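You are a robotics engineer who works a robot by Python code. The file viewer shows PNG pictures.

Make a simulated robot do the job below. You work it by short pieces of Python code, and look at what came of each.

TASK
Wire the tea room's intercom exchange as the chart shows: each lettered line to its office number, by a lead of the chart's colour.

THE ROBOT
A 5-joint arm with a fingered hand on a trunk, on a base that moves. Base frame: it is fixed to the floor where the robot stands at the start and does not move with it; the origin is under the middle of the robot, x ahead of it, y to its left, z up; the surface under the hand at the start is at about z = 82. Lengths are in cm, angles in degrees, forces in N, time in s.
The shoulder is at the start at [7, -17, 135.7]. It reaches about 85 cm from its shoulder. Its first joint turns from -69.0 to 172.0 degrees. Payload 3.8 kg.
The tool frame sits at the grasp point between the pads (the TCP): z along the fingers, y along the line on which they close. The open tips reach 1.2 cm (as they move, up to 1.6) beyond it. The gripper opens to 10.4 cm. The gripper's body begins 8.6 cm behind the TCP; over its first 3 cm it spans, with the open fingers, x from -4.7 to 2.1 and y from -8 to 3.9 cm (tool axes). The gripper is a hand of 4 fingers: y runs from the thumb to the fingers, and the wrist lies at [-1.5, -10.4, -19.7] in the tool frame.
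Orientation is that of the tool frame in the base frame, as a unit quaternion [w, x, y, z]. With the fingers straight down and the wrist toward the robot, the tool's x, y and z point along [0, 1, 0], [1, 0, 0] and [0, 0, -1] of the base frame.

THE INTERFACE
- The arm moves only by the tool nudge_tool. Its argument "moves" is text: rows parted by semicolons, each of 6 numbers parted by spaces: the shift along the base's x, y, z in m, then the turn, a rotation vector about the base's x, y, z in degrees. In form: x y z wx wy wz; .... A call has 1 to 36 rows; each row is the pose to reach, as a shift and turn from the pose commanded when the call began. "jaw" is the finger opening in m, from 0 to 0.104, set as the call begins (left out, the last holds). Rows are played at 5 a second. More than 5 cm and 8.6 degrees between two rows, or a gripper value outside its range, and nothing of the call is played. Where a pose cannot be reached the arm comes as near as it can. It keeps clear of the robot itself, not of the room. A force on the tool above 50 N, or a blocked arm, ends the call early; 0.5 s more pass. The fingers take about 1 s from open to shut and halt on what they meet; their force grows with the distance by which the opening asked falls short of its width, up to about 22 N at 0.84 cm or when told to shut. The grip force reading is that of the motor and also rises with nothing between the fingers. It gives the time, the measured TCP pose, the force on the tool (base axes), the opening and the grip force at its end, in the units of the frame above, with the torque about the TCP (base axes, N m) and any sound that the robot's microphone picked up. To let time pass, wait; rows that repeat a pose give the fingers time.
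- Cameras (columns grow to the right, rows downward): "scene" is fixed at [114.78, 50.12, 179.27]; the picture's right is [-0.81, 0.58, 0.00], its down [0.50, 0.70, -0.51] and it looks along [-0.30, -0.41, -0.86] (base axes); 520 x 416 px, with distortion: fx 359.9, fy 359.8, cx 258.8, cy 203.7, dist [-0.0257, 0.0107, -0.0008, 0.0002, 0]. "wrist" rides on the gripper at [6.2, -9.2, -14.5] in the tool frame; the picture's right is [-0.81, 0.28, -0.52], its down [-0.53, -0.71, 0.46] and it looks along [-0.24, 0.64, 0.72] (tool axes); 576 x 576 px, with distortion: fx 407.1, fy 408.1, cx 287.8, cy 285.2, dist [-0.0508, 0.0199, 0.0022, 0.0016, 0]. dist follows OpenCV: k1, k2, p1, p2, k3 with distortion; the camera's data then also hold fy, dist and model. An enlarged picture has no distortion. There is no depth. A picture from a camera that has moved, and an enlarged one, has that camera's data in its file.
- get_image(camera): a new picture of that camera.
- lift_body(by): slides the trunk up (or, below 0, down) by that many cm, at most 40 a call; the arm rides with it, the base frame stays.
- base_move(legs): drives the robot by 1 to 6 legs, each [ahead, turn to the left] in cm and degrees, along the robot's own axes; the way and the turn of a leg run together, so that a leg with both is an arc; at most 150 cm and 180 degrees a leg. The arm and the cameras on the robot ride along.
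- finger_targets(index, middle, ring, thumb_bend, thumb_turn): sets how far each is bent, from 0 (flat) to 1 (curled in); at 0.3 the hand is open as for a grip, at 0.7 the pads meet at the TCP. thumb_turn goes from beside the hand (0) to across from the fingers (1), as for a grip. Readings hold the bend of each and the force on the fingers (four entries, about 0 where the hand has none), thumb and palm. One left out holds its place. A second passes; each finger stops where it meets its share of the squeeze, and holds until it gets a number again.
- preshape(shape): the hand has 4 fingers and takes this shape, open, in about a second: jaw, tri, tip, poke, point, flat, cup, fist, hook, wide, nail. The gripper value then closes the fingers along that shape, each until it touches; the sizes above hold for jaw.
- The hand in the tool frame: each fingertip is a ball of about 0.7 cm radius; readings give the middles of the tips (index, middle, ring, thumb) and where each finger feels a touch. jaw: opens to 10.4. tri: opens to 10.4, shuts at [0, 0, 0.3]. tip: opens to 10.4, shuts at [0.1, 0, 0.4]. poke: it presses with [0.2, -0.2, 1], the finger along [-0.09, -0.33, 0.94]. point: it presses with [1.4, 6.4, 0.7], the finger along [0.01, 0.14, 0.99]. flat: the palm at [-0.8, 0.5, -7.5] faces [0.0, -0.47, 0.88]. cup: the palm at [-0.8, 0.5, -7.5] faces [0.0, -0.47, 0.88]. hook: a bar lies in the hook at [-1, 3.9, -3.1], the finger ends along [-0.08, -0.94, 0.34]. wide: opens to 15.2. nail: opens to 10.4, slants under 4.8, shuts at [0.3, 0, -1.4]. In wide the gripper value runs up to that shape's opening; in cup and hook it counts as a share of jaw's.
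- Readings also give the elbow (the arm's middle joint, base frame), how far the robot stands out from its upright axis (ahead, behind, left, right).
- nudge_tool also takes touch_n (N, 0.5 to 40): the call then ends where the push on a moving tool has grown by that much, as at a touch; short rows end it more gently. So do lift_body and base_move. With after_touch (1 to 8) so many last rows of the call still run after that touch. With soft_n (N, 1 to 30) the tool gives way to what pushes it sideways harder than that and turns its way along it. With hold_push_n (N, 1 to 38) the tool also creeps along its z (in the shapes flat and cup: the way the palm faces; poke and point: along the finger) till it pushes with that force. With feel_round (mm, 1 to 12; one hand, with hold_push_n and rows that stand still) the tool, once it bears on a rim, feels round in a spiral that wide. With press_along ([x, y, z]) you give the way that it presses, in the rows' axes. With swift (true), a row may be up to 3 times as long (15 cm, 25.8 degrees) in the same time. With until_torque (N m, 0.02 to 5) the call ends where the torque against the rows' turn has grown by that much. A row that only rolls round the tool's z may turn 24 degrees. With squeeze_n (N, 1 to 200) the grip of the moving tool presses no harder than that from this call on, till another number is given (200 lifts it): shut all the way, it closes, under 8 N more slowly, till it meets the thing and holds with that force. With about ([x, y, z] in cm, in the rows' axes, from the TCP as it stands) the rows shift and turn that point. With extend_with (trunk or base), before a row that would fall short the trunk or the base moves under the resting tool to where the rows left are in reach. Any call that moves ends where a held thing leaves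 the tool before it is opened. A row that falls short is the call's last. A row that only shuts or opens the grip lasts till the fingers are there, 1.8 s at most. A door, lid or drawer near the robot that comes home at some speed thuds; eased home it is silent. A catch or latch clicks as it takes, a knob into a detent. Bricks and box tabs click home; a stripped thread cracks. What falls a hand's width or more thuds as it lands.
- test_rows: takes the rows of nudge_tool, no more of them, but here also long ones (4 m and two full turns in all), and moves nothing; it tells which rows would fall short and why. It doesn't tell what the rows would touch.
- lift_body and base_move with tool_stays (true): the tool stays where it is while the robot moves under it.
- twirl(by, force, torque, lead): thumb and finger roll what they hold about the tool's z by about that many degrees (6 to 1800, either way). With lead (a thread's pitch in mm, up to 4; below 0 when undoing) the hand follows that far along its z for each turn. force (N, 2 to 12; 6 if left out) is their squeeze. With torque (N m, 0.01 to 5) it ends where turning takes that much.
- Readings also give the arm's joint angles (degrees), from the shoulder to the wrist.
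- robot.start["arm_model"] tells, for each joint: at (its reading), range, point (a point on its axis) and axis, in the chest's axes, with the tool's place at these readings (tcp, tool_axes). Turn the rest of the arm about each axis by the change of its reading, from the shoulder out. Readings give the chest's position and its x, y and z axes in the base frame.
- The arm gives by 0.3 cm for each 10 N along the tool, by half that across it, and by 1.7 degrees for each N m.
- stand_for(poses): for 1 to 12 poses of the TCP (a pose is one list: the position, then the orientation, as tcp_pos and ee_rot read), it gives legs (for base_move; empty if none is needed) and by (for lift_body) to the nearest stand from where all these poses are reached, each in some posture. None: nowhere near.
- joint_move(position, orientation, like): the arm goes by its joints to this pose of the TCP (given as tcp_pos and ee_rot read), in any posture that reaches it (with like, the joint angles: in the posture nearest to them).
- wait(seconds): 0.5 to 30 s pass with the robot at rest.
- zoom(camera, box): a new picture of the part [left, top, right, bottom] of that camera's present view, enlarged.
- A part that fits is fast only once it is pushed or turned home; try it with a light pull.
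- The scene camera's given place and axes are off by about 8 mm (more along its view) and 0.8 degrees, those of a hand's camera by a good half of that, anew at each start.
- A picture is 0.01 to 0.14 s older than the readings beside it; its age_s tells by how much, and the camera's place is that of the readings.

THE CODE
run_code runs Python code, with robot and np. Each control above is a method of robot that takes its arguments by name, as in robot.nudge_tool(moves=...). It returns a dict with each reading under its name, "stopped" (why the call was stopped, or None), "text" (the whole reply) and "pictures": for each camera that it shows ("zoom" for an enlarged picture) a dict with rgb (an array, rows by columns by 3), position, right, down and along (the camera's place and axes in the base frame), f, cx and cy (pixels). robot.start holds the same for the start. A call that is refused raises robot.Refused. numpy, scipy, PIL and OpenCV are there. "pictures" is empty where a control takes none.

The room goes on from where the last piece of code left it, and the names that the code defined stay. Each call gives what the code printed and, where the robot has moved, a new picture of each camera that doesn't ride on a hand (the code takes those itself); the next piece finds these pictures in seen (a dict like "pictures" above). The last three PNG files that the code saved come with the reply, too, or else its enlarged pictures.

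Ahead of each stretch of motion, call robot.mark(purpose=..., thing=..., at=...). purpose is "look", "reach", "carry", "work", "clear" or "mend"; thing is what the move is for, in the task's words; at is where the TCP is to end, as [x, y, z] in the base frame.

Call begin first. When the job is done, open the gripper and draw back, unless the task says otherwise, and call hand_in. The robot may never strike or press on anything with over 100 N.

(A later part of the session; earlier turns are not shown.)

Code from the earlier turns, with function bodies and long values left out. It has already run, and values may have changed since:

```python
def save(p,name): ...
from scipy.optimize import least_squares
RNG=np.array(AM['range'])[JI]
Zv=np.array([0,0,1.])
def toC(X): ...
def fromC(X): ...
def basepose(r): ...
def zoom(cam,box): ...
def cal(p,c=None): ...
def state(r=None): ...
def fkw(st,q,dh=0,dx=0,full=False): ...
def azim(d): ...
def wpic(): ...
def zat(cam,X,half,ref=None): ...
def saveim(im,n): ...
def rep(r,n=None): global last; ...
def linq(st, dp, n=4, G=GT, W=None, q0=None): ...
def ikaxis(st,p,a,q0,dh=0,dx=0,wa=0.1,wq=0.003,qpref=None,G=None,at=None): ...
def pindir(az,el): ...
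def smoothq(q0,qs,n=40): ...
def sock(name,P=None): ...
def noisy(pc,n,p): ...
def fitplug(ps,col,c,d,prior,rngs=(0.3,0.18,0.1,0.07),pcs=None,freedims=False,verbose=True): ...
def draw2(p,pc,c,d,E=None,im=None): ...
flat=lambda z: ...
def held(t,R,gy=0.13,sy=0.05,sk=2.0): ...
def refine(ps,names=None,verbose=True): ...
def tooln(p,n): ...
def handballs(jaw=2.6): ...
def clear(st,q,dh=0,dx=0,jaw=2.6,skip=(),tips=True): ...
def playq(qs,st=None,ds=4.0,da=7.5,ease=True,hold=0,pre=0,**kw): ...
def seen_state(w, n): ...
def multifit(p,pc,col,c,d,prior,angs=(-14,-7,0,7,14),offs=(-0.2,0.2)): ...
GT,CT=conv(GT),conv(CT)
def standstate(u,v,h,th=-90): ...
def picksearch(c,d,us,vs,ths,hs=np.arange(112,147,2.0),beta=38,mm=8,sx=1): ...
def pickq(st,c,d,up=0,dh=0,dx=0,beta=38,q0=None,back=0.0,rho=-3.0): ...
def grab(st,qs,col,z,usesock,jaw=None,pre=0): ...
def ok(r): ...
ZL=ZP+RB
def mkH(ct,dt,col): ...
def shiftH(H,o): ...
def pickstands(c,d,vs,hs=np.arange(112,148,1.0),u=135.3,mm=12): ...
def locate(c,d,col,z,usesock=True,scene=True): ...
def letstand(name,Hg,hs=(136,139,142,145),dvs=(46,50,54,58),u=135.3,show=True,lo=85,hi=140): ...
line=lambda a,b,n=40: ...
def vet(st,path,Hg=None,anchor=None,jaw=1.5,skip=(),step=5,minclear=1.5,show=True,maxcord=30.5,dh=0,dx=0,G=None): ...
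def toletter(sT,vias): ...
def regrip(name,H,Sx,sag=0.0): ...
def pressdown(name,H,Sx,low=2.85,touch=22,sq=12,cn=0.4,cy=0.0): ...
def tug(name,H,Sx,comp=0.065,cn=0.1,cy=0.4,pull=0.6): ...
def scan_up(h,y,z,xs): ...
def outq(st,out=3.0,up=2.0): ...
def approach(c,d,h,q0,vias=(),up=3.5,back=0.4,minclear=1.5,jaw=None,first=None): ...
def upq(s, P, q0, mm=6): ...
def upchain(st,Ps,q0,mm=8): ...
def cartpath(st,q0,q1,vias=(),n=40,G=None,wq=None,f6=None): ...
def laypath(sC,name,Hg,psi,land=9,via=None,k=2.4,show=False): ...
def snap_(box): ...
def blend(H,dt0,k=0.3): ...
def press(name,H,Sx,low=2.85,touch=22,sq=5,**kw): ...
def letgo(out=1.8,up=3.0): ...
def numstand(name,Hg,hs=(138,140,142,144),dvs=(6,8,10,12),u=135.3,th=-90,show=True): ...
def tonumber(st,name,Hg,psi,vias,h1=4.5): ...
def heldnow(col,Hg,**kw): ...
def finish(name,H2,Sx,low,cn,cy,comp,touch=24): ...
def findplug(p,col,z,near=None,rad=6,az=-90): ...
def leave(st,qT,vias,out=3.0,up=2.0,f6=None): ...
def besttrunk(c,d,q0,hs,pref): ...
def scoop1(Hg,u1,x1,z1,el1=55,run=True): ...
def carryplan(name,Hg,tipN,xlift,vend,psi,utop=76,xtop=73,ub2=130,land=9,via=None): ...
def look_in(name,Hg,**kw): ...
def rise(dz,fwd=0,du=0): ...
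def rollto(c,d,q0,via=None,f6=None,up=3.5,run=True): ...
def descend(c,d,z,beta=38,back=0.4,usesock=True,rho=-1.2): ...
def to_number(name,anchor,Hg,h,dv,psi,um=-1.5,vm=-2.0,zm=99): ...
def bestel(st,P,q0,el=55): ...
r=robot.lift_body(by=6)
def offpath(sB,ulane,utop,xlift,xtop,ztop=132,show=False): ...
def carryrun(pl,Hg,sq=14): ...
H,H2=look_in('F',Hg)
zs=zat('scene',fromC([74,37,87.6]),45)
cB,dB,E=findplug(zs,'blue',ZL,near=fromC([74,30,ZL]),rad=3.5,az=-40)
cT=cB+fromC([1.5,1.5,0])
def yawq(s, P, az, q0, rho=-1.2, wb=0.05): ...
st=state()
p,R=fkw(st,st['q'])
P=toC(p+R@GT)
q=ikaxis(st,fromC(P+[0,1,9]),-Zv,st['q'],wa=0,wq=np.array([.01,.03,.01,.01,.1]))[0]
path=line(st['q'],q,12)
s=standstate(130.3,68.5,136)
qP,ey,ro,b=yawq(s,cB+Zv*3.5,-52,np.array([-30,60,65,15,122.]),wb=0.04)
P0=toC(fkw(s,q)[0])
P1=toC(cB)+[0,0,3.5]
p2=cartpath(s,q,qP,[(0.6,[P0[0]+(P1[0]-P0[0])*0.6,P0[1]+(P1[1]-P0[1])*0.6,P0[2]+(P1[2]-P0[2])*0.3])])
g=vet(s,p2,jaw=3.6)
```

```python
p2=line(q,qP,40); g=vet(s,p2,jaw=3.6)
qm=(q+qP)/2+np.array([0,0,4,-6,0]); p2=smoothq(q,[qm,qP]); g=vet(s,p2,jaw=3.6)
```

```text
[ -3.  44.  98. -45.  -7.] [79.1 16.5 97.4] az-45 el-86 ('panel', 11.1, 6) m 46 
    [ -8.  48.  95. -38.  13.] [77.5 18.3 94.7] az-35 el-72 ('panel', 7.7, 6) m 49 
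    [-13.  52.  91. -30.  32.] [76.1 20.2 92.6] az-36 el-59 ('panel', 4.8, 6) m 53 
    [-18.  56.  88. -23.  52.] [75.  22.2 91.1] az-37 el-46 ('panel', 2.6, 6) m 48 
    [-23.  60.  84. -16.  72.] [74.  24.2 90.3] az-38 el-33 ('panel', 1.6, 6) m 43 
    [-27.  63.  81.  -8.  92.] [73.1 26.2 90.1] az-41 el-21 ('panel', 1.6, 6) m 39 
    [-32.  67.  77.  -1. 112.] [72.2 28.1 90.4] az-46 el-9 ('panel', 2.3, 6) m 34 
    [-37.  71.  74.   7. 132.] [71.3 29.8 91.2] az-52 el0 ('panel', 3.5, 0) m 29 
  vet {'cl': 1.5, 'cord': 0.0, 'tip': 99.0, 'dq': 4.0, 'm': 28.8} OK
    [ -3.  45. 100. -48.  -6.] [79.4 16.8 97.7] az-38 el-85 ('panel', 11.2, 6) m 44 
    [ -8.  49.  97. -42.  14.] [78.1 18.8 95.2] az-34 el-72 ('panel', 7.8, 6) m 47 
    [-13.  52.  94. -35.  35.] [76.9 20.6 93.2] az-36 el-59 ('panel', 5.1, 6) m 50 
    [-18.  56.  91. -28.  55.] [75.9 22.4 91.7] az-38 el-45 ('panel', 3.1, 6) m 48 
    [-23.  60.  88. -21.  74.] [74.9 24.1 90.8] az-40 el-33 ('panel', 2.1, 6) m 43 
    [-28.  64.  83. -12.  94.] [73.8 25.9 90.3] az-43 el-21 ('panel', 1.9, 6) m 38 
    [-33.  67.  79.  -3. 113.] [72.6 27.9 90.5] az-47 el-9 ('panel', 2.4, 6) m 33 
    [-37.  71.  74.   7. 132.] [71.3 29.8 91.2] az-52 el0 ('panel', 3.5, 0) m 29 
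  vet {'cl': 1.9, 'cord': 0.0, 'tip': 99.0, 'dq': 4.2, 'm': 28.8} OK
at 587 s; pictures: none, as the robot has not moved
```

```python
def rollpath(s,q0,q1,lift=4.0):
    out=[]
    for a in np.linspace(0,1,41)[1:]:
        qq=q0+(q1-q0)*a; p,R=fkw(s,qq)
        if a<1: qq=ikaxis(s,p+R@GT+Zv*lift*np.sin(np.pi*a),-Zv,qq,wa=0,wq=np.array([.01,.03,.01,.01,.1]))[0]
        out.append(qq)
    return out
p2=rollpath(s,q,qP); assert vet(s,p2,jaw=3.6,step=8)
r=playq(path,st,jaw=0.036,squeeze_n=8)
r=robot.base_move(legs=[[round(basepose(last)[1]-68.5,1),0]]); rep(r)
zs=zat('scene',fromC([74,37,87.6]),45); cB,dB,E=findplug(zs,'blue',ZL,near=cB,rad=3.5,az=-20)
st=state(); qP,ey,ro,b=yawq(st,cB+Zv*3.5,-52,qP,wb=0.04); p2=rollpath(st,st['q'],qP); assert vet(st,p2,jaw=3.6,show=False)
r=playq(p2,st)
c3,d3=locate(cB,dB,'blue',ZL,usesock=True); save(wpic(),'b.png')
```

```text
[ -6.  48. 100. -46.   5.] [78.1 17.6 98.1] az-40 el-80 ('panel', 11.0, 6) m 44 
    [-14.  56.  98. -41.  36.] [75.9 20.6 96.1] az-39 el-61 ('panel', 7.8, 6) m 46 
    [-23.  64.  95. -35.  68.] [74.1 23.8 94.2] az-42 el-44 ('panel', 5.5, 6) m 43 
    [-32.  70.  75.   9. 100.] [72.7 26.9 92.5] az-32 el-15 ('panel', 4.1, 6) m 34 
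    [-37.  71.  74.   7. 132.] [71.3 29.8 91.2] az-52 el0 ('panel', 3.5, 0) m 29 
  vet {'cl': 3.5, 'cord': 0.0, 'tip': 99.0, 'dq': 39.0, 'm': 28.8} BAD
Traceback (most recent call last):
  File "code244", line 8, in <module>
    p2=rollpath(s,q,qP); assert vet(s,p2,jaw=3.6,step=8)
                                ~~~^^^^^^^^^^^^^^^^^^^^^
AssertionError
at 587 s; pictures: none, as the robot has not moved
```

```python
def rollpath(s,q0,q1,lift=4.0):
    qq=(q0+q1)/2; p,R=fkw(s,qq)
    qm=ikaxis(s,p+R@GT+Zv*lift,-Zv,qq,wa=0,wq=np.array([.03,.03,.01,.1,.1]))[0]
    return smoothq(q0,[qm,q1])
p2=rollpath(s,q,qP); assert vet(s,p2,jaw=3.6,step=8)
r=playq(path,st,jaw=0.036,squeeze_n=8)
r=robot.base_move(legs=[[round(basepose(last)[1]-68.5,1),0]]); rep(r)
zs=zat('scene',fromC([74,37,87.6]),45); cB,dB,E=findplug(zs,'blue',ZL,near=cB,rad=3.5,az=-20)
st=state(); qP,ey,ro,b=yawq(st,cB+Zv*3.5,-52,qP,wb=0.04); p2=rollpath(st,st['q'],qP); assert vet(st,p2,jaw=3.6,show=False)
r=playq(p2,st)
c3,d3=locate(cB,dB,'blue',ZL,usesock=True); save(wpic(),'b.png')
```

```text
[-10.  53. 100. -41.   4.] [76.5 18.4 98.8] az-55 el-84 ('panel', 11.6, 6) m 44 
    [-19.  63.  96. -30.  35.] [74.7 21.  96.7] az-33 el-66 ('panel', 8.4, 6) m 47 
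    [-27.  67.  91. -18.  67.] [75.2 23.4 93.8] az-30 el-43 ('panel', 5.1, 6) m 39 
    [-33.  70.  84.  -6.  99.] [74.2 26.4 91.8] az-37 el-20 ('panel', 3.4, 6) m 33 
    [-37.  71.  74.   7. 132.] [71.3 29.8 91.2] az-52 el0 ('panel', 3.5, 0) m 29 
  vet {'cl': 3.3, 'cord': 0.0, 'tip': 99.0, 'dq': 4.1, 'm': 28.8} OK
[4] t=589.9 stop=None tcpC=[ 81.61  47.81 100.72] F=[0.8, 0.0, -0.2] M=[-0.01, -0.02, 0.01] w=3.55 g=0.0 q=[  1.4  40.8 102.  -52.9 -27.1] base=[130.4 101.2 -90.1 136. ]
   ['finger forces: [0.0, 0.1, 0.0, 0.1, 0.0, 0.1]']
   miss [-0.04  0.07 -0.03] [ 0.02 -0.05  0.12]
[None] t=592.2 stop=None tcpC=[ 81.58  14.85 100.68] F=[0.9, 0.1, -0.4] M=[-0.03, 0.02, 0.03] w=3.56 g=0.1 q=[  1.5  40.8 101.9 -52.8 -27.1] base=[130.5  68.2 -90.1 135.9]
   ['finger forces: [0.0, 0.0, 0.0, 0.0, 0.0, 0.0]']
  found [71.35 29.84 87.67] az -5.9 [89, 88, 57, 50, 35]
  vet {'cl': 3.3, 'cord': 0.0, 'tip': 99.0, 'dq': 4.1, 'm': 28.2} OK
[18] t=596.2 stop=None tcpC=[71.21 29.97 91.81] F=[-0.2, -0.2, -1.5] M=[0.01, 0.02, 0.0] w=3.56 g=0.0 q=[-37.5  71.3  73.2   7.5 132. ] base=[130.3  68.  -90.1 136. ]
   ['finger forces: [0.0, 0.0, 0.0, 0.0, 0.0, 0.1]']
   miss [-0.01 -0.16 -0.12] [-0.42 -0.16  0.26]
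  scores [52, 52, 52, 37, 37, 20, 19, 17, 14]
  fit: edges [array([28, 12,  0,  5])] cost 1.7 dims 
  moved by [ 0.09  0.   -0.  ] 1.9 now [71.44 29.84 87.67] -4.0
at 596 s; pictures: scene, a.png, b.png
```

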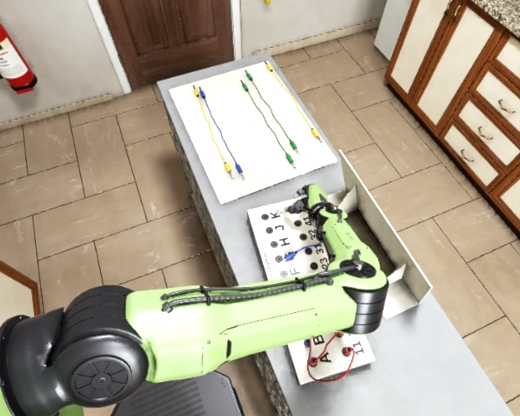

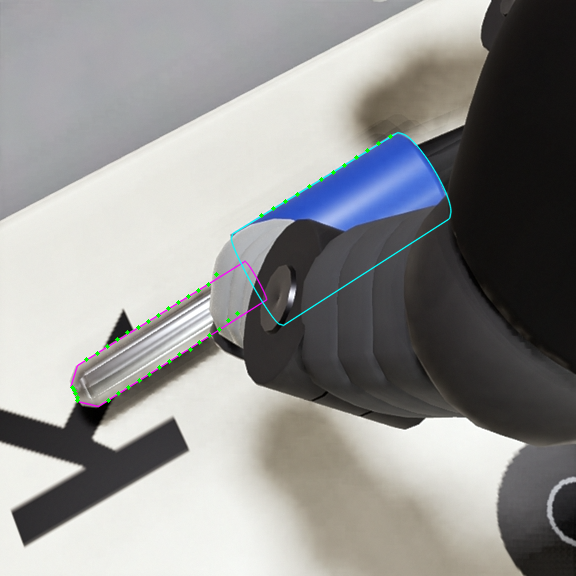

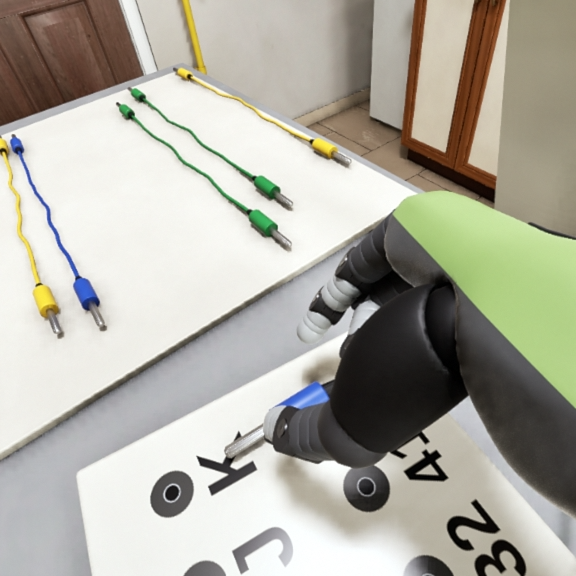

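```python
w=wpic(); n=refine([w]); st=seen_state(w,n); ft=np.array(last['fingertips']); print(ft)
qs=[]; q=st['q']
for up in (1.8,0.2):
    q,ey,ro,b=yawq(st,c3+Zv*up,-51,q,wb=0.03); qs.append(q); p,R=fkw(st,q); print(q.round(),round(ey,1),round(ro,1),round(b),clear(st,q,tips=False,jaw=3.6))
    e1=d3; e2=np.cross(Zv,d3); print('   tips along,side,up',[np.round([(p+R@ft[k]-c3)@e for e in (e1,e2,Zv)],2) for k in (0,3)])
q2s=[]
for f in np.linspace(0,1,7)[1:]:
    q,ey,ro,b=yawq(st,c3+Zv*0.2+fromC([1.5,1.5,0])*f,-51-54*f,q,wb=0.03); q2s.append(q); print(q.round(),round(ey,1),round(ro,1),round(b),clear(st,q,tips=False,jaw=2))
r=playq(qs,st,ds=0.6,da=3,ease=False,touch_n=5); print(r['fingertips'])
save(wpic(),'b.png')
```

```text
sockets ['K'] noise [ 0.11  0.35 -0.07  0.02 -0.    0.03] max res 0.003
[[ 0.05  2.44  0.41]
 [-0.88 -0.4  -4.8 ]
 [-2.47 -0.68 -5.6 ]
 [ 0.   -2.62  0.31]]
[-31.  63.  66.  15. 126.] -1.4 0.5 45 ('panel', 2.2, 13)
   tips along,side,up [array([-1.79, -1.47,  2.3 ]), array([1.93, 1.96, 2.29])]
[-27.  58.  62.  17. 122.] -2.9 2.0 47 ('panel', 0.5, 13)
   tips along,side,up [array([-1.82, -1.39,  0.77]), array([1.98, 1.94, 0.62])]
[-32.  63.  74.  -0. 129.] -0.1 -1.1 40 ('panel', 0.9, 13)
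[-35.  65.  83. -18. 134.] 0.0 -1.3 35 ('panel', 1.3, 13)
[-34.  63.  88. -31. 139.] -0.0 -1.3 34 ('panel', 1.3, 13)
[-32.  61.  92. -42. 141.] -0.0 -1.3 34 ('panel', 1.3, 13)
[-28.  57.  94. -53. 142.] 0.0 -1.3 34 ('panel', 1.3, 13)
[-24.  53.  95. -64. 143.] 0.0 -1.3 34 ('panel', 1.4, 13)
[6] t=598.0 stop=None tcpC=[71.3  30.   88.54] F=[-0.2, 1.0, 0.2] M=[0.0, 0.0, 0.0] w=3.56 g=0.0 q=[-26.2  57.9  62.3  16.5 121.7] base=[130.3  68.  -90.1 136.2]
   ['finger forces: [0.0, 0.0, 0.0, 0.0, 0.0, 0.1]']
   miss [-0.   -0.28 -0.05] [ 0.41  0.45 -0.29]
[[0.05, 2.44, 0.41], [-0.88, -0.4, -4.8], [-2.47, -0.68, -5.6], [0.0, -2.62, 0.31]]
at 598 s; pictures: scene, b.png
```

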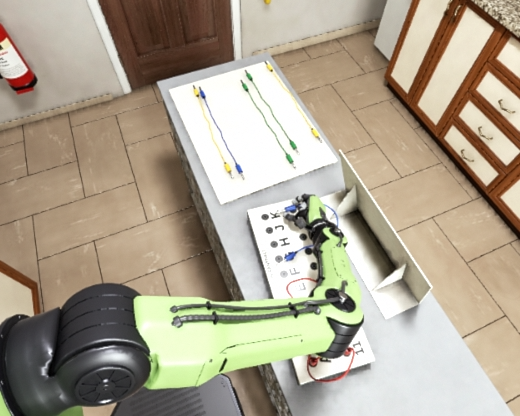

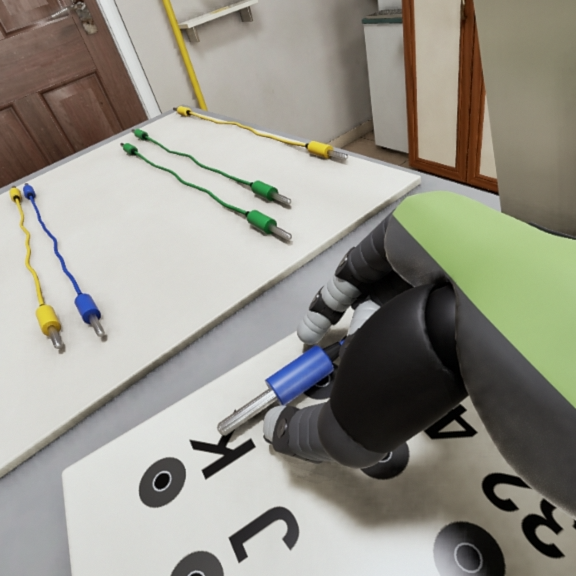

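```python
st=seen_state(w if False else wpic(),n); q=st['q']; q2s=[]
for f in np.linspace(0,1,7)[1:]:
    q,ey,ro,b=yawq(st,c3+Zv*0.12+fromC([1.5,1.5,0])*f,-51-56*f,q,wb=0.03); q2s.append(q)
r=playq(q2s,st,ds=1,da=5,pre=1,jaw=0.02,squeeze_n=4,touch_n=8); print(r['fingertips'])
w=wpic(); save(w,'b.png'); zs=zat('scene',fromC([74,37,87.6]),45); save(zs,'a.png')
```

```text
[14] t=601.9 stop=None tcpC=[72.89 31.21 88.74] F=[-0.4, -0.2, 0.5] M=[0.02, -0.02, 0.02] w=2.04 g=0.1 q=[-21.5  51.8  94.6 -65.9 142. ] base=[130.3  68.1 -90.1 136.1]
   ['finger forces: [0.7, 0.0, 0.1, 0.0, 0.4, 0.0]', 'touch: [[-0.43, 1.11, 0.54], -, -, [0.06, -1.22, 0.81]]']
   miss [-0.2  -0.34  0.16] [-0.09 -0.05 -0.08]
[[0.06, 1.54, 0.44], [-0.87, -0.38, -4.94], [-2.46, -0.74, -5.71], [0.02, -1.61, 0.19]]
at 602 s; pictures: scene, b.png, a.png
```

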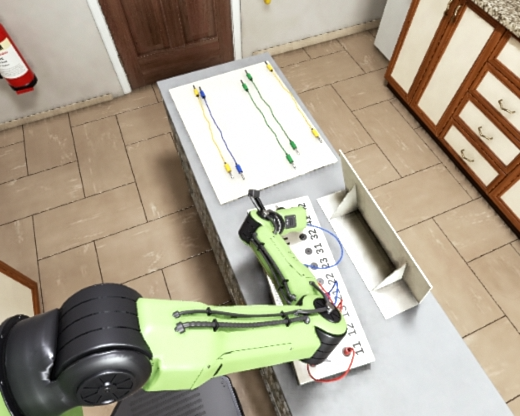

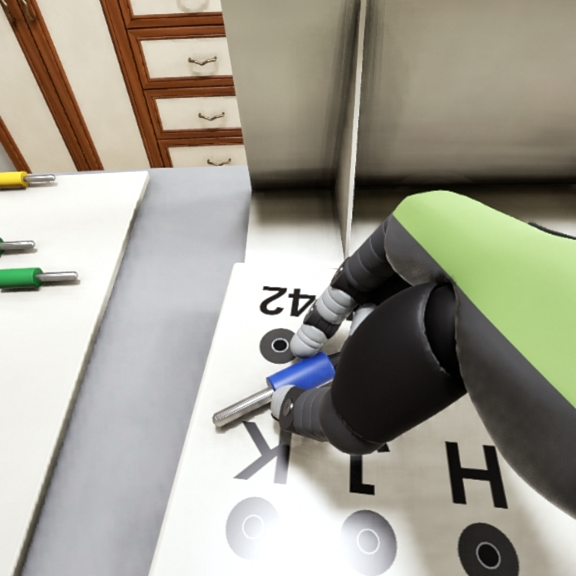

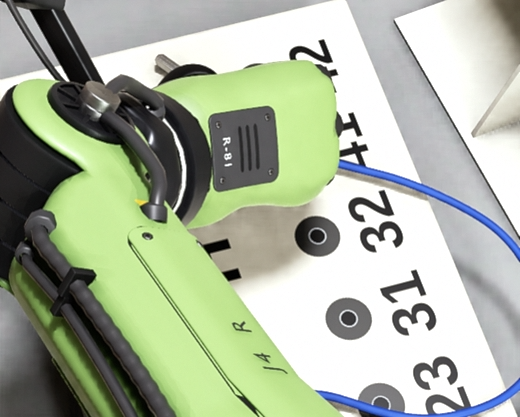

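```python
n=refine([w]); zw=zoom('wrist',[200,300,350,450]); pw=noisy(cal(zw),n,zw)
c0=c3+fromC([1.2,0.8,0])
c4,d4,E=multifit(zw,pw,'blue',c0,pindir(-65,0),flat(ZL),angs=(-10,0,10),offs=(-0.5,0,0.5)); saveim(draw2(zw,pw,c4,d4,E[0]),'a.png')
print(toC(c4),azim(toC(d4)))
st=seen_state(w,n); q,ep,er=pickq(st,c4,d4,0.1,q0=st['q'],back=0.4,rho=-1.2); print(q.round(),er.round(1))
print(azim(d4),azim(toC(d4)),azim(pindir(-65,0)))
```

```text
sockets [] noise [0. 0. 0. 0. 0. 0.] max res None
  scores [58, 45, 32, 28, 26, 20, 9, 0, 0]
  fit: edges [array([28, 12,  0,  5])] cost 1.0 dims 
[72.89 30.99 87.67] -62.60471689767278
[-37.  66.  78.  -4. 133.] [ 2.2  2.1 -0.5]
-75.40471689767277 -62.60471689767278 -77.8
at 602 s; pictures: a.png
```

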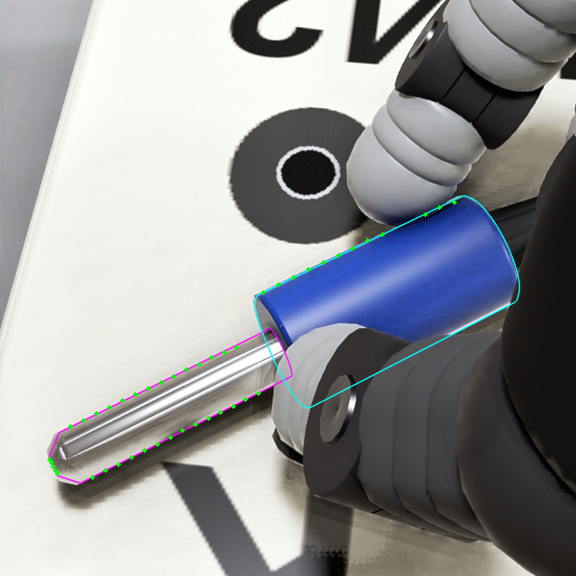

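```python
robot.mark(purpose='reach',thing='blue lead, plug for line F',at=list(np.round(c4,1)))
q=st['q']; qs=[]
for f in np.linspace(0,1,5)[1:]:
    q,ey,ro,b=yawq(st,c4-0.4*d4*f+Zv*(0.3+0.3*f),-107+(107-62.6)*f,q,wb=0.03); qs.append(q)
print(q.round(),ey,ro,b)
r=playq(qs,st,ds=1,da=7,pre=1,jaw=0.027,squeeze_n=8,touch_n=8)
w=wpic(); n=refine([w]); zw=zoom('wrist',[190,300,340,450]); pw=noisy(cal(zw),n,zw)
c5,d5,E=multifit(zw,pw,'blue',c4,d4,flat(ZL),angs=(-8,0,8,16),offs=(-0.4,0,0.4)); saveim(draw2(zw,pw,c5,d5,E[0]),'a.png'); print(toC(c5),azim(toC(d5)))
st,qs,e=descend(c5,d5,ZL,beta=35)
```

```text
[-40.  69.  84. -14. 134.] 0.019361647073033564 -1.3993436437318825 31.99859159137369
[9] t=604.6 stop=None tcpC=[72.59 31.75 89.03] F=[0.2, 0.9, 0.4] M=[-0.01, -0.06, -0.02] w=2.69 g=0.0 q=[-39.7  68.9  83.7 -13.7 134.1] base=[130.3  68.1 -90.1 136.1]
   ['finger forces: [0.1, 0.0, 0.1, 0.0, 0.1, 0.0]']
   miss [-0.08  0.16 -0.03] [ 0.15 -0.35  0.17]
  sockets ['32', 'K'] noise [ 0.06  0.3   0.01  0.01 -0.   -0.01] max res 0.002
  scores [19, 9, 8, 8, 7, 7, 7, 6, 6, 0, 0, 0]
  fit: edges [array([10,  8,  0,  4])] cost 2.6 dims 
[73.   31.26 87.67] -48.08152149942287
  from 0.6 side 0.04 [-36.  65.  76.  -1. 127.] roll -0.9 yaw -8.2 pitch -1.6 ('panel', 0.8, 13) margin 30
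at 605 s; pictures: scene, a.png
```

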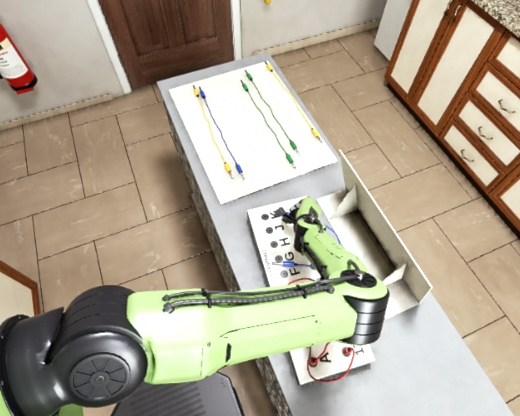

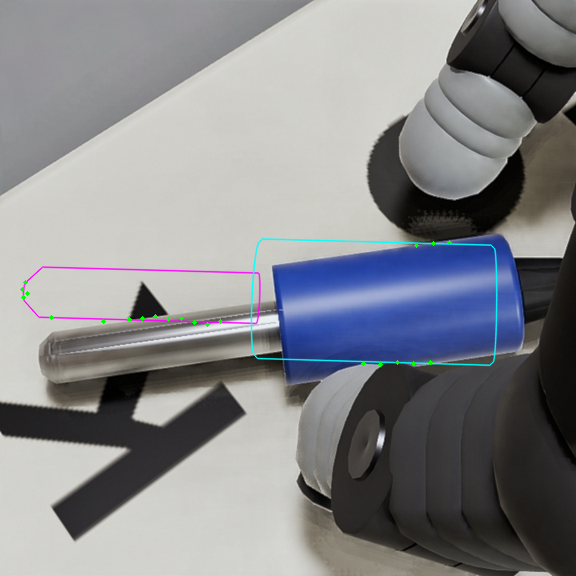

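```python
c5,d5,E=multifit(zw,pw,'blue',c5+fromC([0,0.3,0]),pindir(-33,0),flat(ZL),angs=(-6,0,6),offs=(-0.3,0,0.3)); saveim(draw2(zw,pw,c5,d5,E[0]),'a.png'); print(toC(c5),azim(toC(d5)))
for beta in (38,32,44):
  o=picksearch(c5,d5,[130.3],np.arange(44,76,1.0),[-90],hs=np.arange(120,148,1.0),mm=12,beta=beta)
  for x in o:
    s=standstate(130.3,x[2],x[3]); print(beta,x[2],x[3],x[4],round(x[5],1),round(x[6]),x[7].round(),clear(s,x[7],tips=False))
save(zat('scene',fromC([74,37,87.6]),45),'b.png')
```

```text
scores [88, 88, 55, 52, 52, 45, 36, 35, 29]
  fit: edges [array([28, 22, 10,  5])] cost 2.6 dims 
[72.89 31.51 87.67] -37.21651799793236
38 45.0 142.0 1 -1.3 22 [-44.  53.  42.  52. 105.] ('panel', 0.6, 13)
38 46.0 142.0 1 -0.9 23 [-43.  53.  43.  50. 105.] ('panel', 0.7, 13)
38 47.0 142.0 1 -0.4 23 [-43.  53.  44.  49. 105.] ('panel', 0.8, 13)
38 48.0 142.0 1 0.2 24 [-42.  54.  45.  48. 106.] ('panel', 0.9, 13)
38 49.0 142.0 1 0.9 25 [-41.  54.  46.  47. 106.] ('panel', 1.0, 13)
38 50.0 141.0 1 -1.5 22 [-44.  56.  50.  44. 108.] ('panel', 0.5, 13)
38 51.0 141.0 1 -0.6 23 [-43.  56.  50.  43. 108.] ('panel', 0.7, 13)
38 52.0 141.0 1 0.4 24 [-42.  57.  50.  42. 109.] ('panel', 0.9, 13)
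38 54.0 140.0 1 -0.4 24 [-42.  59.  54.  39. 111.] ('panel', 0.8, 13)
38 55.0 140.0 1 0.9 25 [-41.  59.  54.  38. 111.] ('panel', 1.1, 13)
38 56.0 139.0 1 -0.8 23 [-43.  61.  57.  36. 113.] ('panel', 0.7, 13)
38 57.0 139.0 1 0.7 25 [-41.  61.  57.  35. 113.] ('panel', 1.0, 13)
38 58.0 138.0 1 -0.9 23 [-43.  63.  60.  34. 115.] ('panel', 0.6, 13)
38 59.0 138.0 1 1.0 25 [-41.  63.  59.  33. 115.] ('panel', 1.1, 13)
38 60.0 137.0 1 -0.4 24 [-42.  65.  62.  31. 117.] ('panel', 0.8, 13)
38 62.0 136.0 1 0.5 25 [-41.  66.  63.  29. 118.] ('panel', 1.0, 13)
38 63.0 135.0 1 -0.7 24 [-42.  69.  65.  28. 121.] ('panel', 0.7, 13)
38 65.0 134.0 1 1.2 26 [-40.  70.  66.  26. 122.] ('panel', 1.2, 13)
38 66.0 133.0 1 0.3 25 [-41.  72.  67.  25. 124.] ('panel', 0.9, 13)
38 67.0 132.0 1 -0.5 24 [-42.  74.  68.  24. 126.] ('panel', 0.7, 13)
38 68.0 131.0 1 -1.4 23 [-43.  76.  69.  23. 128.] ('panel', 0.5, 13)
32 44.0 144.0 1 -1.4 21 [-45.  52.  46.  44. 100.] ('panel', 1.0, 13)
32 45.0 144.0 1 -0.9 21 [-45.  52.  47.  43. 101.] ('panel', 1.1, 13)
32 46.0 144.0 1 -0.4 22 [-44.  53.  48.  42. 101.] ('panel', 1.2, 13)
32 47.0 144.0 1 0.3 23 [-43.  53.  48.  41. 101.] ('panel', 1.4, 13)
32 48.0 144.0 1 1.0 23 [-43.  53.  49.  40. 102.] ('panel', 1.5, 13)
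32 49.0 143.0 1 -1.0 21 [-45.  55.  53.  37. 104.] ('panel', 1.1, 13)
32 50.0 143.0 1 -0.1 22 [-44.  56.  53.  36. 104.] ('panel', 1.3, 13)
32 51.0 143.0 1 0.9 23 [-43.  56.  54.  35. 104.] ('panel', 1.5, 13)
32 52.0 142.0 1 -0.9 21 [-45.  58.  57.  33. 106.] ('panel', 1.1, 13)
32 53.0 142.0 1 0.3 23 [-43.  58.  57.  32. 106.] ('panel', 1.4, 13)
32 54.0 141.0 1 -1.3 21 [-45.  60.  60.  30. 109.] ('panel', 1.0, 13)
32 55.0 141.0 1 0.2 22 [-44.  60.  60.  29. 108.] ('panel', 1.3, 13)
32 56.0 140.0 1 -1.3 21 [-45.  62.  62.  27. 111.] ('panel', 1.0, 13)
32 57.0 140.0 1 0.4 23 [-43.  62.  62.  27. 110.] ('panel', 1.4, 13)
32 58.0 139.0 1 -1.0 21 [-45.  64.  65.  25. 113.] ('panel', 1.1, 13)
32 59.0 139.0 1 1.0 23 [-43.  64.  64.  25. 112.] ('panel', 1.5, 13)
32 60.0 138.0 1 -0.2 22 [-44.  66.  66.  23. 115.] ('panel', 1.3, 13)
32 61.0 137.0 1 -1.4 20 [-46.  68.  68.  22. 117.] ('panel', 1.0, 13)
32 62.0 137.0 1 1.1 23 [-43.  68.  68.  21. 116.] ('panel', 1.6, 13)
32 63.0 136.0 1 0.1 22 [-44.  70.  69.  20. 118.] ('panel', 1.3, 13)
32 64.0 135.0 1 -0.9 21 [-45.  72.  71.  19. 121.] ('panel', 1.1, 13)
32 67.0 133.0 1 1.0 23 [-43.  75.  72.  17. 124.] ('panel', 1.6, 13)
32 68.0 132.0 1 0.3 22 [-44.  78.  73.  16. 126.] ('panel', 1.4, 13)
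32 69.0 131.0 1 -0.5 21 [-45.  80.  74.  16. 128.] ('panel', 1.2, 13)
44 44.0 140.0 1 -0.9 24 [-42.  52.  35.  62. 108.] ('panel', 0.2, 13)
44 45.0 140.0 1 -0.9 24 [-42.  53.  37.  61. 108.] ('panel', 0.2, 13)
44 46.0 140.0 1 -0.8 24 [-42.  53.  38.  59. 109.] ('panel', 0.2, 13)
44 47.0 140.0 1 -0.5 25 [-41.  53.  39.  58. 109.] ('panel', 0.3, 13)
44 48.0 140.0 1 -0.1 25 [-41.  54.  40.  56. 110.] ('panel', 0.4, 13)
44 49.0 140.0 1 0.5 26 [-40.  54.  41.  55. 110.] ('panel', 0.5, 13)
44 50.0 140.0 1 1.1 27 [-39.  54.  42.  54. 110.] ('panel', 0.6, 13)
44 52.0 139.0 1 -0.8 25 [-41.  57.  47.  50. 112.] ('panel', 0.2, 13)
44 53.0 139.0 1 0.2 26 [-40.  57.  47.  49. 113.] ('panel', 0.4, 13)
44 54.0 139.0 1 1.3 28 [-38.  57.  47.  48. 113.] ('panel', 0.7, 13)
44 55.0 138.0 1 -0.9 25 [-41.  59.  51.  46. 115.] ('panel', 0.2, 13)
44 56.0 138.0 1 0.5 27 [-39.  59.  51.  45. 115.] ('panel', 0.5, 13)
44 58.0 137.0 1 0.1 27 [-39.  61.  54.  42. 117.] ('panel', 0.4, 13)
44 60.0 136.0 1 0.2 27 [-39.  63.  56.  40. 119.] ('panel', 0.4, 13)
44 61.0 135.0 1 -1.4 25 [-41.  65.  59.  38. 121.] ('panel', 0.0, 13)
44 62.0 135.0 1 0.8 28 [-38.  65.  58.  37. 120.] ('panel', 0.6, 13)
44 63.0 134.0 1 -0.5 27 [-39.  67.  60.  36. 122.] ('panel', 0.3, 13)
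44 65.0 133.0 1 1.0 28 [-38.  68.  61.  34. 124.] ('panel', 0.7, 13)
44 66.0 132.0 1 0.0 27 [-39.  70.  63.  33. 126.] ('panel', 0.4, 13)
44 67.0 131.0 1 -0.9 27 [-39.  72.  64.  32. 127.] ('panel', 0.2, 13)
at 605 s; pictures: a.png, b.png
```

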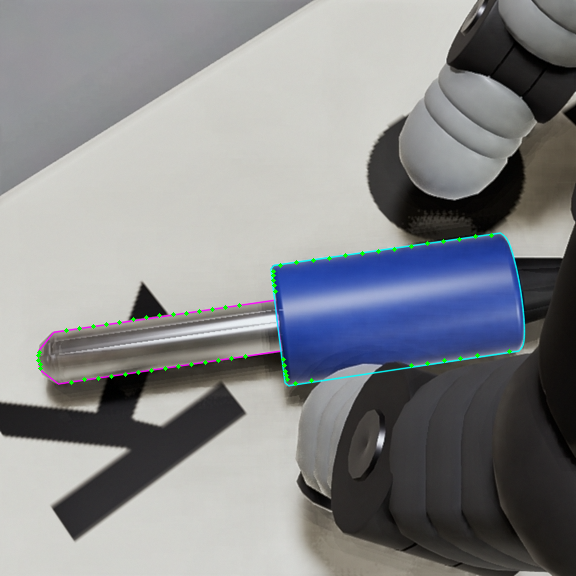

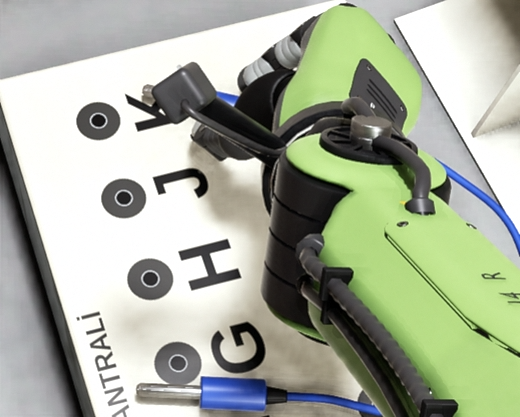

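```python
def chartclear(st,q,dh=0):
    p,R,pts=fkw(st,q,dh,0,True); b=handballs(2.6)
    X=np.vstack([p+b[:,:3]@R.T]+[pts[3]+(pts[2]-pts[3])*a for a in (0.25,0.5,0.75,1)]); r=np.r_[b[:,3],4.5,5,5.5,6.5]; Xc=toC(X)
    a=np.stack([np.abs(Xc[:,0]-(51+(np.clip(Xc[:,2],82,105)-82)*0.3))-0.5,np.abs(Xc[:,1]-47)-20.5,Xc[:,2]-105.5],1)
    d=np.linalg.norm(np.maximum(a,0),axis=1)-r; return round(d.min(),1),d.argmin()
st=state(); dh=-4.5; s=dict(st); s['c']=st['c']+Zv*dh
q,ep,er=pickq(s,c5,d5,1.2,q0=np.array([-43,77,71,20,127.]),back=0.4,rho=-1.3,beta=35); print(q.round(),er.round(1),clear(s,q,tips=False),chartclear(s,q))
q_,ep,er=pickq(s,c5,d5,-0.2,q0=q,back=0.4,rho=-1.3,beta=35); print(q_.round(),er.round(1),clear(s,q_,tips=False),chartclear(s,q_))
q1=linq(st,[0,0,2],1)[0]; path=smoothq(st['q'],[q1,q]); print(vet(st,path,jaw=2.7,minclear=-1,step=10),[chartclear(st,x) for x in path[::8]])
```

```text
[-43.  78.  69.  25. 127.] [1.1 3.3 0.3] ('panel', 2.2, 13) (np.float64(4.3), np.int64(20))
[-42.  75.  71.  20. 125.] [-0.2 -0.4 -0. ] ('panel', 0.9, 13) (np.float64(6.0), np.int64(20))
    [-48.  80.  87. -15. 147.] [72.6 31.5 90.3] az-62 el-9 ('panel', 2.4, 0) m 18 
    [-48.  80.  86. -11. 146.] [72.9 31.4 90.3] az-60 el-8 ('panel', 2.5, 0) m 18 
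    [-47.  80.  80.   3. 141.] [73.2 31.3 91. ] az-51 el-5 ('panel', 3.1, 0) m 19 
    [-43.  78.  69.  25. 127.] [72.6 31.7 93.4] az-34 el-3 ('chart', 5.3, 20) m 23 
  vet {'cl': 0.9, 'cord': 0.0, 'tip': 99.0, 'dq': 2.5, 'm': 17.7} OK
True [(np.float64(10.5), np.int64(16)), (np.float64(9.9), np.int64(16)), (np.float64(9.8), np.int64(18)), (np.float64(9.3), np.int64(18)), (np.float64(7.9), np.int64(18))]
at 605 s; pictures: none, as the robot has not moved
```

```python
path=line(st['q'],q,20); assert vet(st,path,jaw=2.7,minclear=0.5,step=5)
r=playq(path,st); r=robot.lift_body(by=dh); rep(r)
c6,d6=locate(c5,d5,'blue',ZL,usesock=True)
st,qs,e=descend(c6,d6,ZL,beta=36)
```

```text
[-41.  71.  80.  -4. 132.] [72.4 31.2 89.3] az-55 el-5 ('panel', 1.6, 0) m 25 
    [-42.  74.  76.   6. 130.] [72.4 31.2 90.4] az-48 el-4 ('panel', 2.7, 0) m 24 
    [-42.  76.  73.  15. 129.] [72.4 31.4 91.8] az-41 el-4 ('panel', 4.1, 0) m 24 
    [-43.  78.  69.  25. 127.] [72.6 31.7 93.4] az-34 el-3 ('chart', 5.3, 20) m 23 
  vet {'cl': 0.8, 'cord': 0.0, 'tip': 99.0, 'dq': 1.9, 'm': 22.6} OK
[5] t=606.2 stop=None tcpC=[72.34 31.89 93.89] F=[-1.4, -0.2, -0.1] M=[0.0, 0.01, 0.0] w=2.69 g=0.0 q=[-43.6  78.5  68.9  24.7 126.7] base=[130.3  68.1 -90.1 136.1]
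   ['finger forces: [0.0, 0.1, 0.0, 0.0, 0.0, 0.0]']
   miss [-0.03 -0.07 -0.25] [ 0.32  0.05 -0.09]
[None] t=607.4 stop=None tcpC=[72.22 32.14 89.58] F=[0.0, -0.4, -0.7] M=[-0.02, 0.0, 0.0] w=2.69 g=0.0 q=[-43.6  78.5  68.8  24.8 126.7] base=[130.2  68.  -90.1 131.6]
   ['finger forces: [0.1, 0.0, 0.0, 0.1, 0.0, 0.0]']
  scores [98, 98, 98, 98, 98, 59, 55, 42, 39]
  fit: edges [array([28, 21, 15,  5])] cost 2.5 dims 
  moved by [ 0.01  0.   -0.  ] -0.0 now [72.89 31.51 87.66] -37.3
  from 0.98 side 0.12 [-41.  75.  70.  21. 126.] roll -1.0 yaw -0.4 pitch -2.0 ('panel', 0.8, 13) margin 25
at 607 s; pictures: scene, a.png
```

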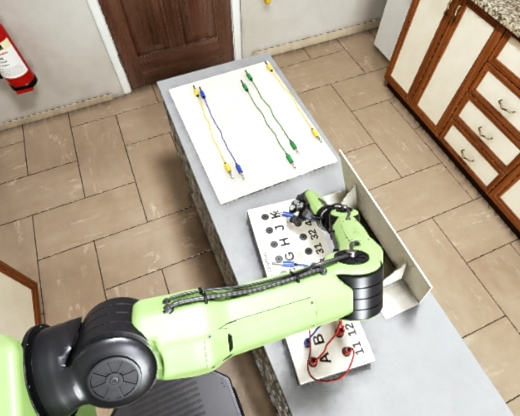

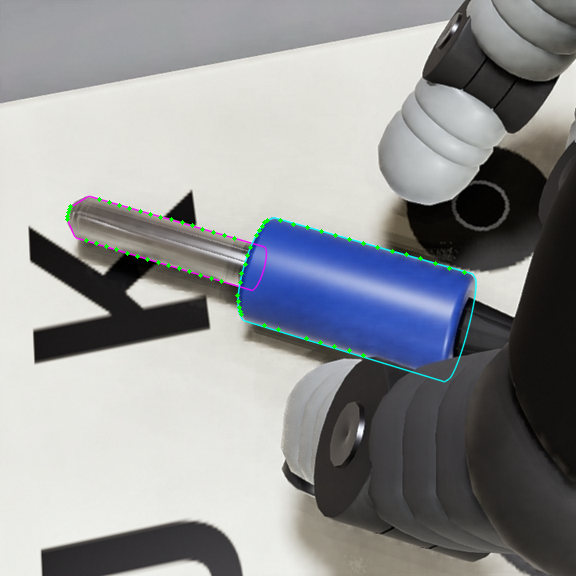

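```python
ct,dt=grab(st,qs,'blue',ZL,True)
```

```text
[12] t=610.1 stop=stopped in row 11: the force on the tool changed by as much as was asked; the commanded pose now lies on the row's line, as far along as the tool got tcpC=[72.24 31.8  88.05] F=[-1.4, -0.3, 3.7] M=[-0.02, 0.02, 0.04] w=2.56 g=0.0 q=[-41.2  74.8  70.1  20.  125.6] base=[130.3  68.  -90.1 131.6]
   ['finger forces: [2.7, 0.1, 0.0, 0.0, 0.4, 0.0]', 'touch: [[-0.42, 1.91, 1.03], -, -, [-0.64, -2.4, 1.2]]', "stopped in row 11: the force on the tool changed by as much as was asked; the commanded pose now lies on the row's line, as far along as the tool got"]
[[0.01, 1.9, 0.43], [-0.87, -0.41, -4.75], [-2.47, -0.67, -5.45], [0.03, -2.16, 0.31]]
  grip point over the axis -0.39 rho -0.9
[5] t=611.6 stop=None tcpC=[72.07 31.65 88.31] F=[-1.1, -1.3, 6.3] M=[-0.09, 0.06, 0.0] w=0.95 g=8.2 q=[-40.8  74.5  70.1  19.5 125.5] base=[130.4  68.1 -90.1 131.5]
   ['mean force: [-2.03, -0.82, 7.61]', 'finger forces: [14.8, 0.1, 0.0, 0.1, 8.4, 0.0]', 'touch: [[-0.18, 0.94, 0.83], -, -, [-0.13, -0.76, 0.44]]']
   miss [-0.11 -0.11  0.15] [-0.15 -0.07 -0.3 ]
[[0.09, 1.16, 0.4], [-0.78, -0.3, -5.24], [-2.44, -0.69, -6.05], [0.04, -1.25, 0.27]] contacts outward [0.51 0.24]
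  sockets ['J', 'K'] noise [-0.    0.28 -0.06  0.01  0.01  0.01] max res 0.003
  scores [91, 90, 90, 90, 39, 35, 35, 34, 32, 30]
  fit: edges [array([28, 17, 15,  5])] cost 1.7 dims 
  in hand [ 0.25 -0.02  0.92] [ 0.81 -0.01  0.58] angle 35.6 height -0.03 0.003
  depth -0.17
at 612 s; pictures: scene, b.png
```

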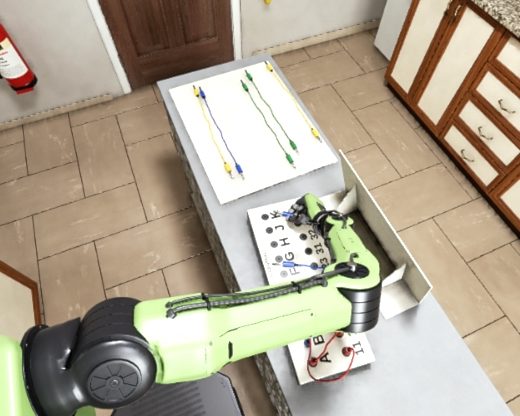

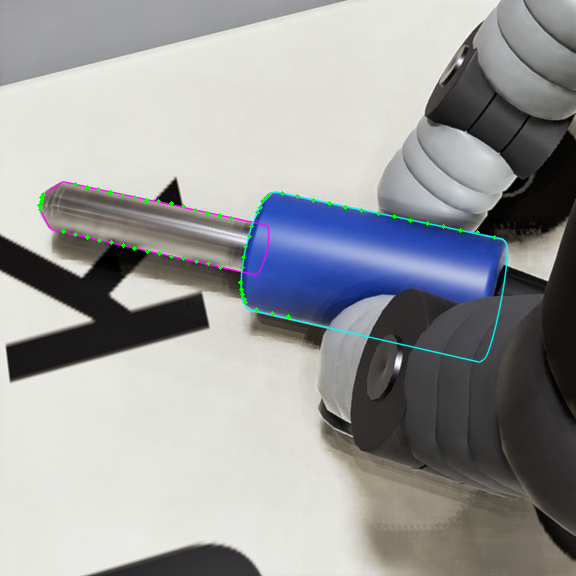

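```python
Hg=mkH(ct,dt,'blue')
cf,df,E=multifit(H['zw'],H['pw'],'blue',fromC([71.7,29.8,ZL]),pindir(-65,0),flat(ZL),angs=(-15,0,15),offs=(-1,0,1)); saveim(draw2(H['zw'],H['pw'],cf,df,E[0]),'a.png'); print(toC(cf),azim(toC(df)))
zs=zat('scene',fromC([76,43,87.6]),30); cA,dA,E=findplug(zs,'blue',ZL,near=fromC([78,44,ZL]),rad=3,az=-20); tipN=toC(cA+dA*4.4); print(tipN)
st=state(); s=dict(st); s['c']=st['c']+Zv*4.5
def scoop2(st,P1,az1,el1,n=3):
    p,R=fkw(st,st['q']); P0=toC(p+R@GT); a0=toC(R@Hg['dt']); az0=azim(a0); qs=[st['q']]
    for f in np.linspace(0,1,n+1)[1:]:
        P=P0+(np.array(P1)-P0)*f
        def fn(q):
            p,R=fkw(st,q); return np.r_[(p+R@GT-fromC(P))*3,(R@Hg['dt']-pindir(az0+(az1-az0)*min(1,f*1.5),el1*f))*1.2,(q-qs[-1])*0.002]
        lo=RNG[:,0]+8; hi=RNG[:,1]-8; lo[2]=14; hi[1]=78
        qs.append(least_squares(fn,np.clip(qs[-1],lo+0.1,hi-0.1),bounds=(lo,hi)).x)
    return smoothq(st['q'],qs[1:])
p1=scoop2(s,[76,68-54,105],-85,50); vet(s,p1,Hg,step=8)
for v in (76,84,92,101): print(v,clear(standstate(130.3,v,136),p1[-1]),chartclear(standstate(130.3,v,136),p1[-1]))
```

```text
scores [95, 94, 86, 26, 15, 11, 8, 0, 0]
  fit: edges [array([26, 25, 15,  5])] cost 4.3 dims 
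[71.16 29.63 87.67] -64.22202810483616
  found [78.67 45.43 87.67] az -25.4 [73, 44, 37, 16, 0]
[82.65 43.54 87.67]
    [-40.  76.  74.  15. 142.] [73.2 28.6 93.9] az-49 el8 ('panel', 6.1, 0) m 26  tip7.8
    [-39.  77.  75.  13. 154.] [73.6 26.4 95.6] az-59 el15 ('chart', 7.1, 18) m 18  tip10.1
    [-33.  74.  74.  14. 161.] [73.8 23.8 97.9] az-65 el23 ('chart', 7.1, 18) m 11  tip13.1
    [-21.  65.  72.  16. 164.] [ 74.9  19.1 101.1] az-74 el39 ('chart', 8.4, 18) m 8  tip17.4
    [ -9.  58.  70.  16. 164.] [ 76.  14. 105.] az-82 el50 ('chart', 9.8, 18) m 8  tip22.0
  vet {'cl': 4.6, 'cord': 0.0, 'tip': 5.6, 'dq': 2.3, 'm': 8.0} OK
76 ('chart', 9.4, 5) (np.float64(9.4), np.int64(5))
84 ('chart', 9.4, 5) (np.float64(9.4), np.int64(5))
92 ('chart', 9.4, 5) (np.float64(9.4), np.int64(5))
101 ('chart', 9.4, 5) (np.float64(9.4), np.int64(5))
at 612 s; pictures: a.png
```

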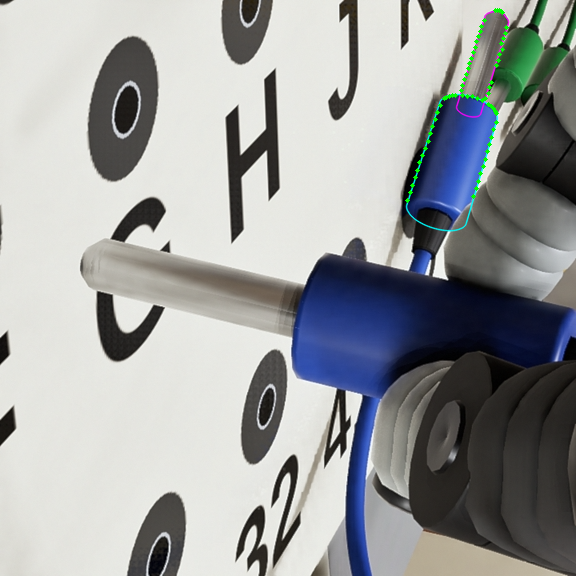

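```python
robot.mark(purpose='carry',thing='blue lead, plug for line F',at=list(np.round(sock('F')+Zv*7,1)))
r=robot.lift_body(by=4.5); rep(r); ok(r); print(r['fingertips'])
st=state(); p1=scoop2(st,[76,15,106],-85,48); assert vet(st,p1,Hg,show=False)
def handfit(Hg,name='a.png'):
    w=wpic(); zw=zoom('wrist',[190,300,340,450]); n=np.zeros(6); pw=noisy(cal(zw),n,zw); t,R=tooln(w,n)
    c_,d_,E=fitplug([zw],Hg['col'],t+R@Hg['ct'],R@Hg['dt'],held(t,R,gy=Hg['ct'][1],sy=0.05),pcs=[pw],rngs=(0.2,0.12,0.08),verbose=False)
    saveim(draw2(zw,pw,t+R@Hg['ct'],R@Hg['dt']),name)
    ct2,dt2=R.T@(c_-t),R.T@d_; print('  in hand',ct2,dt2,'depth',round((ct2-GT)@np.array([-dt2[2],0,dt2[0]]),2)); return mkH(ct2,dt2,Hg['col'])
H3=handfit(Hg)
```

```text
[None] t=612.8 stop=None tcpC=[72.19 31.9  92.43] F=[0.3, -0.4, -0.2] M=[-0.03, 0.0, 0.0] w=0.92 g=3.9 q=[-41.   74.2  70.3  19.4 125.4] base=[130.3  68.  -90.1 136.1]
   ['finger forces: [4.2, 0.0, 0.0, 0.1, 4.3, 0.0]', 'touch: [[0.01, 0.71, 0.45], -, -, [-0.15, -0.65, 0.46]]']
[[0.09, 1.16, 0.4], [-0.87, -0.37, -5.53], [-2.49, -0.51, -6.32], [-0.02, -1.28, 0.25]]
  vet {'cl': 4.5, 'cord': 0.0, 'tip': 5.5, 'dq': 2.5, 'm': 8.0} OK
  in hand [ 0.18 -0.02  1.02] [ 0.81 -0.    0.59] depth -0.06
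at 613 s; pictures: scene, a.png
```

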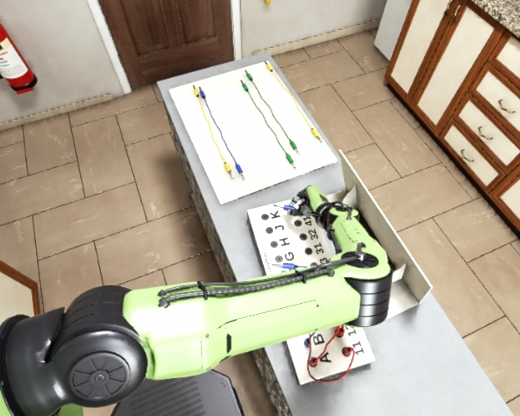

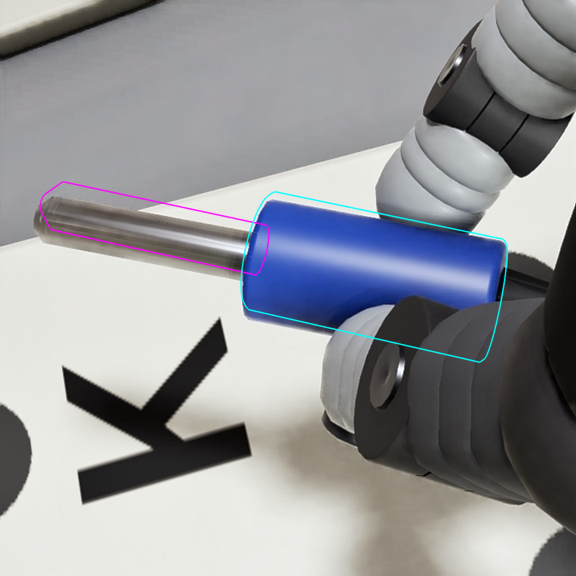

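```python
r=robot.nudge_tool(moves='0 0 0 0 0 0;0 0 0 0 0 0',jaw=0.0,squeeze_n=13); rep(r); print(r['fingertips']); print(r['text'][-400:] if 'squeez' in r['text'] else '')
H3=handfit(Hg)
```

```text
[None] t=613.5 stop=None tcpC=[72.19 31.87 92.47] F=[-1.1, 0.1, -0.5] M=[0.01, 0.02, -0.01] w=0.95 g=5.2 q=[-41.   74.3  70.3  19.4 125.4] base=[130.4  68.  -90.1 136.1]
   ['mean force: [0.24, 0.01, -0.42]', 'finger forces: [6.1, 0.1, 0.1, 0.0, 6.1, 0.0]', 'touch: [[0.01, 0.69, 0.46], -, -, [-0.02, -0.66, 0.4]]']
[[0.09, 1.16, 0.4], [-0.77, -0.15, -5.69], [-2.54, -0.39, -6.38], [-0.02, -1.28, 0.25]]

  in hand [ 0.19 -0.01  1.01] [ 0.82 -0.05  0.57] depth -0.06
at 614 s; pictures: scene, a.png
```

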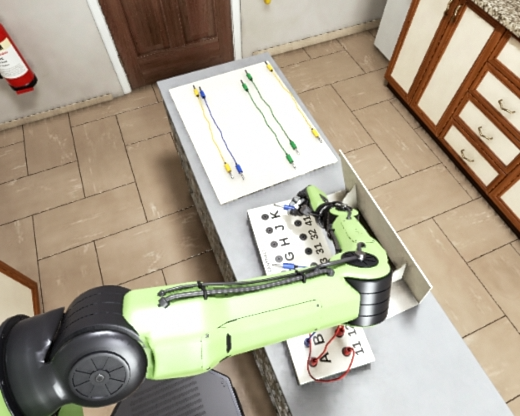

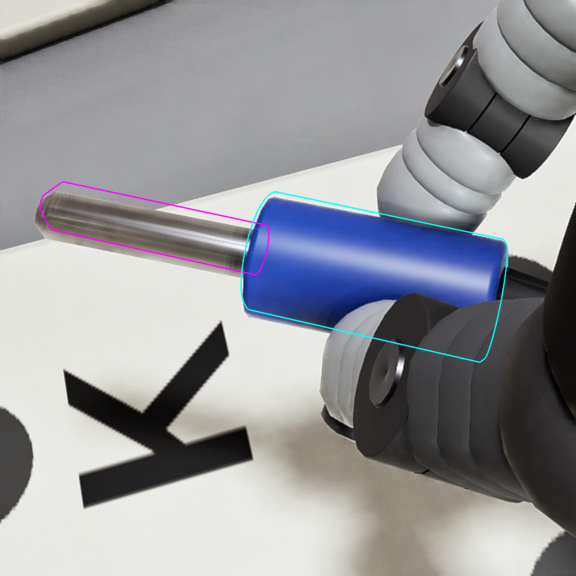

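```python
r=robot.wait(seconds=1.0); print(r['text'])
```

```text
time: 614.5
tcp_pos: [77.46, 15.08, 92.47]
ee_rot: [0.127, 0.856, -0.416, 0.28]
contact_force: [0.0, -0.2, -0.5]
mean force: [-0.12, 0.21, -0.24]
moment: [0.05, 0.02, 0.0]
gripper_width: 0.96
grip_force: 6.3
shape: tip
bend: [0.65, 1.0, 1.0, 0.66, 1.0]
finger forces: [6.1, 0.0, 0.1, 0.1, 6.1, 0.0]
fingertips: [[0.09, 1.16, 0.4], [-0.69, -0.32, -5.8], [-2.5, -0.34, -6.48], [-0.02, -1.28, 0.25]]
touch: [[0.02, 0.62, 0.49], -, -, [0.0, -0.71, 0.42]]
joint angles: [-41.0, 74.3, 0.0, 70.3, 0.0, 19.4, 125.4]
elbow: [92.8, 45.6, 127.39]
trunk travel left (down, up): [-81.3, 12.7]
robot x, y, heading: [142.26, 37.45, -102.8]
stands out: [38.9, 27.2, 30.9, 66.9]
chest position: [142.17, 37.43, 136.12]
chest axes: [[-0.2239, -0.9746, 0.0], [0.9746, -0.2239, 0.0004], [-0.0003, 0.0001, 1.0]]
at 615 s; pictures: scene
```

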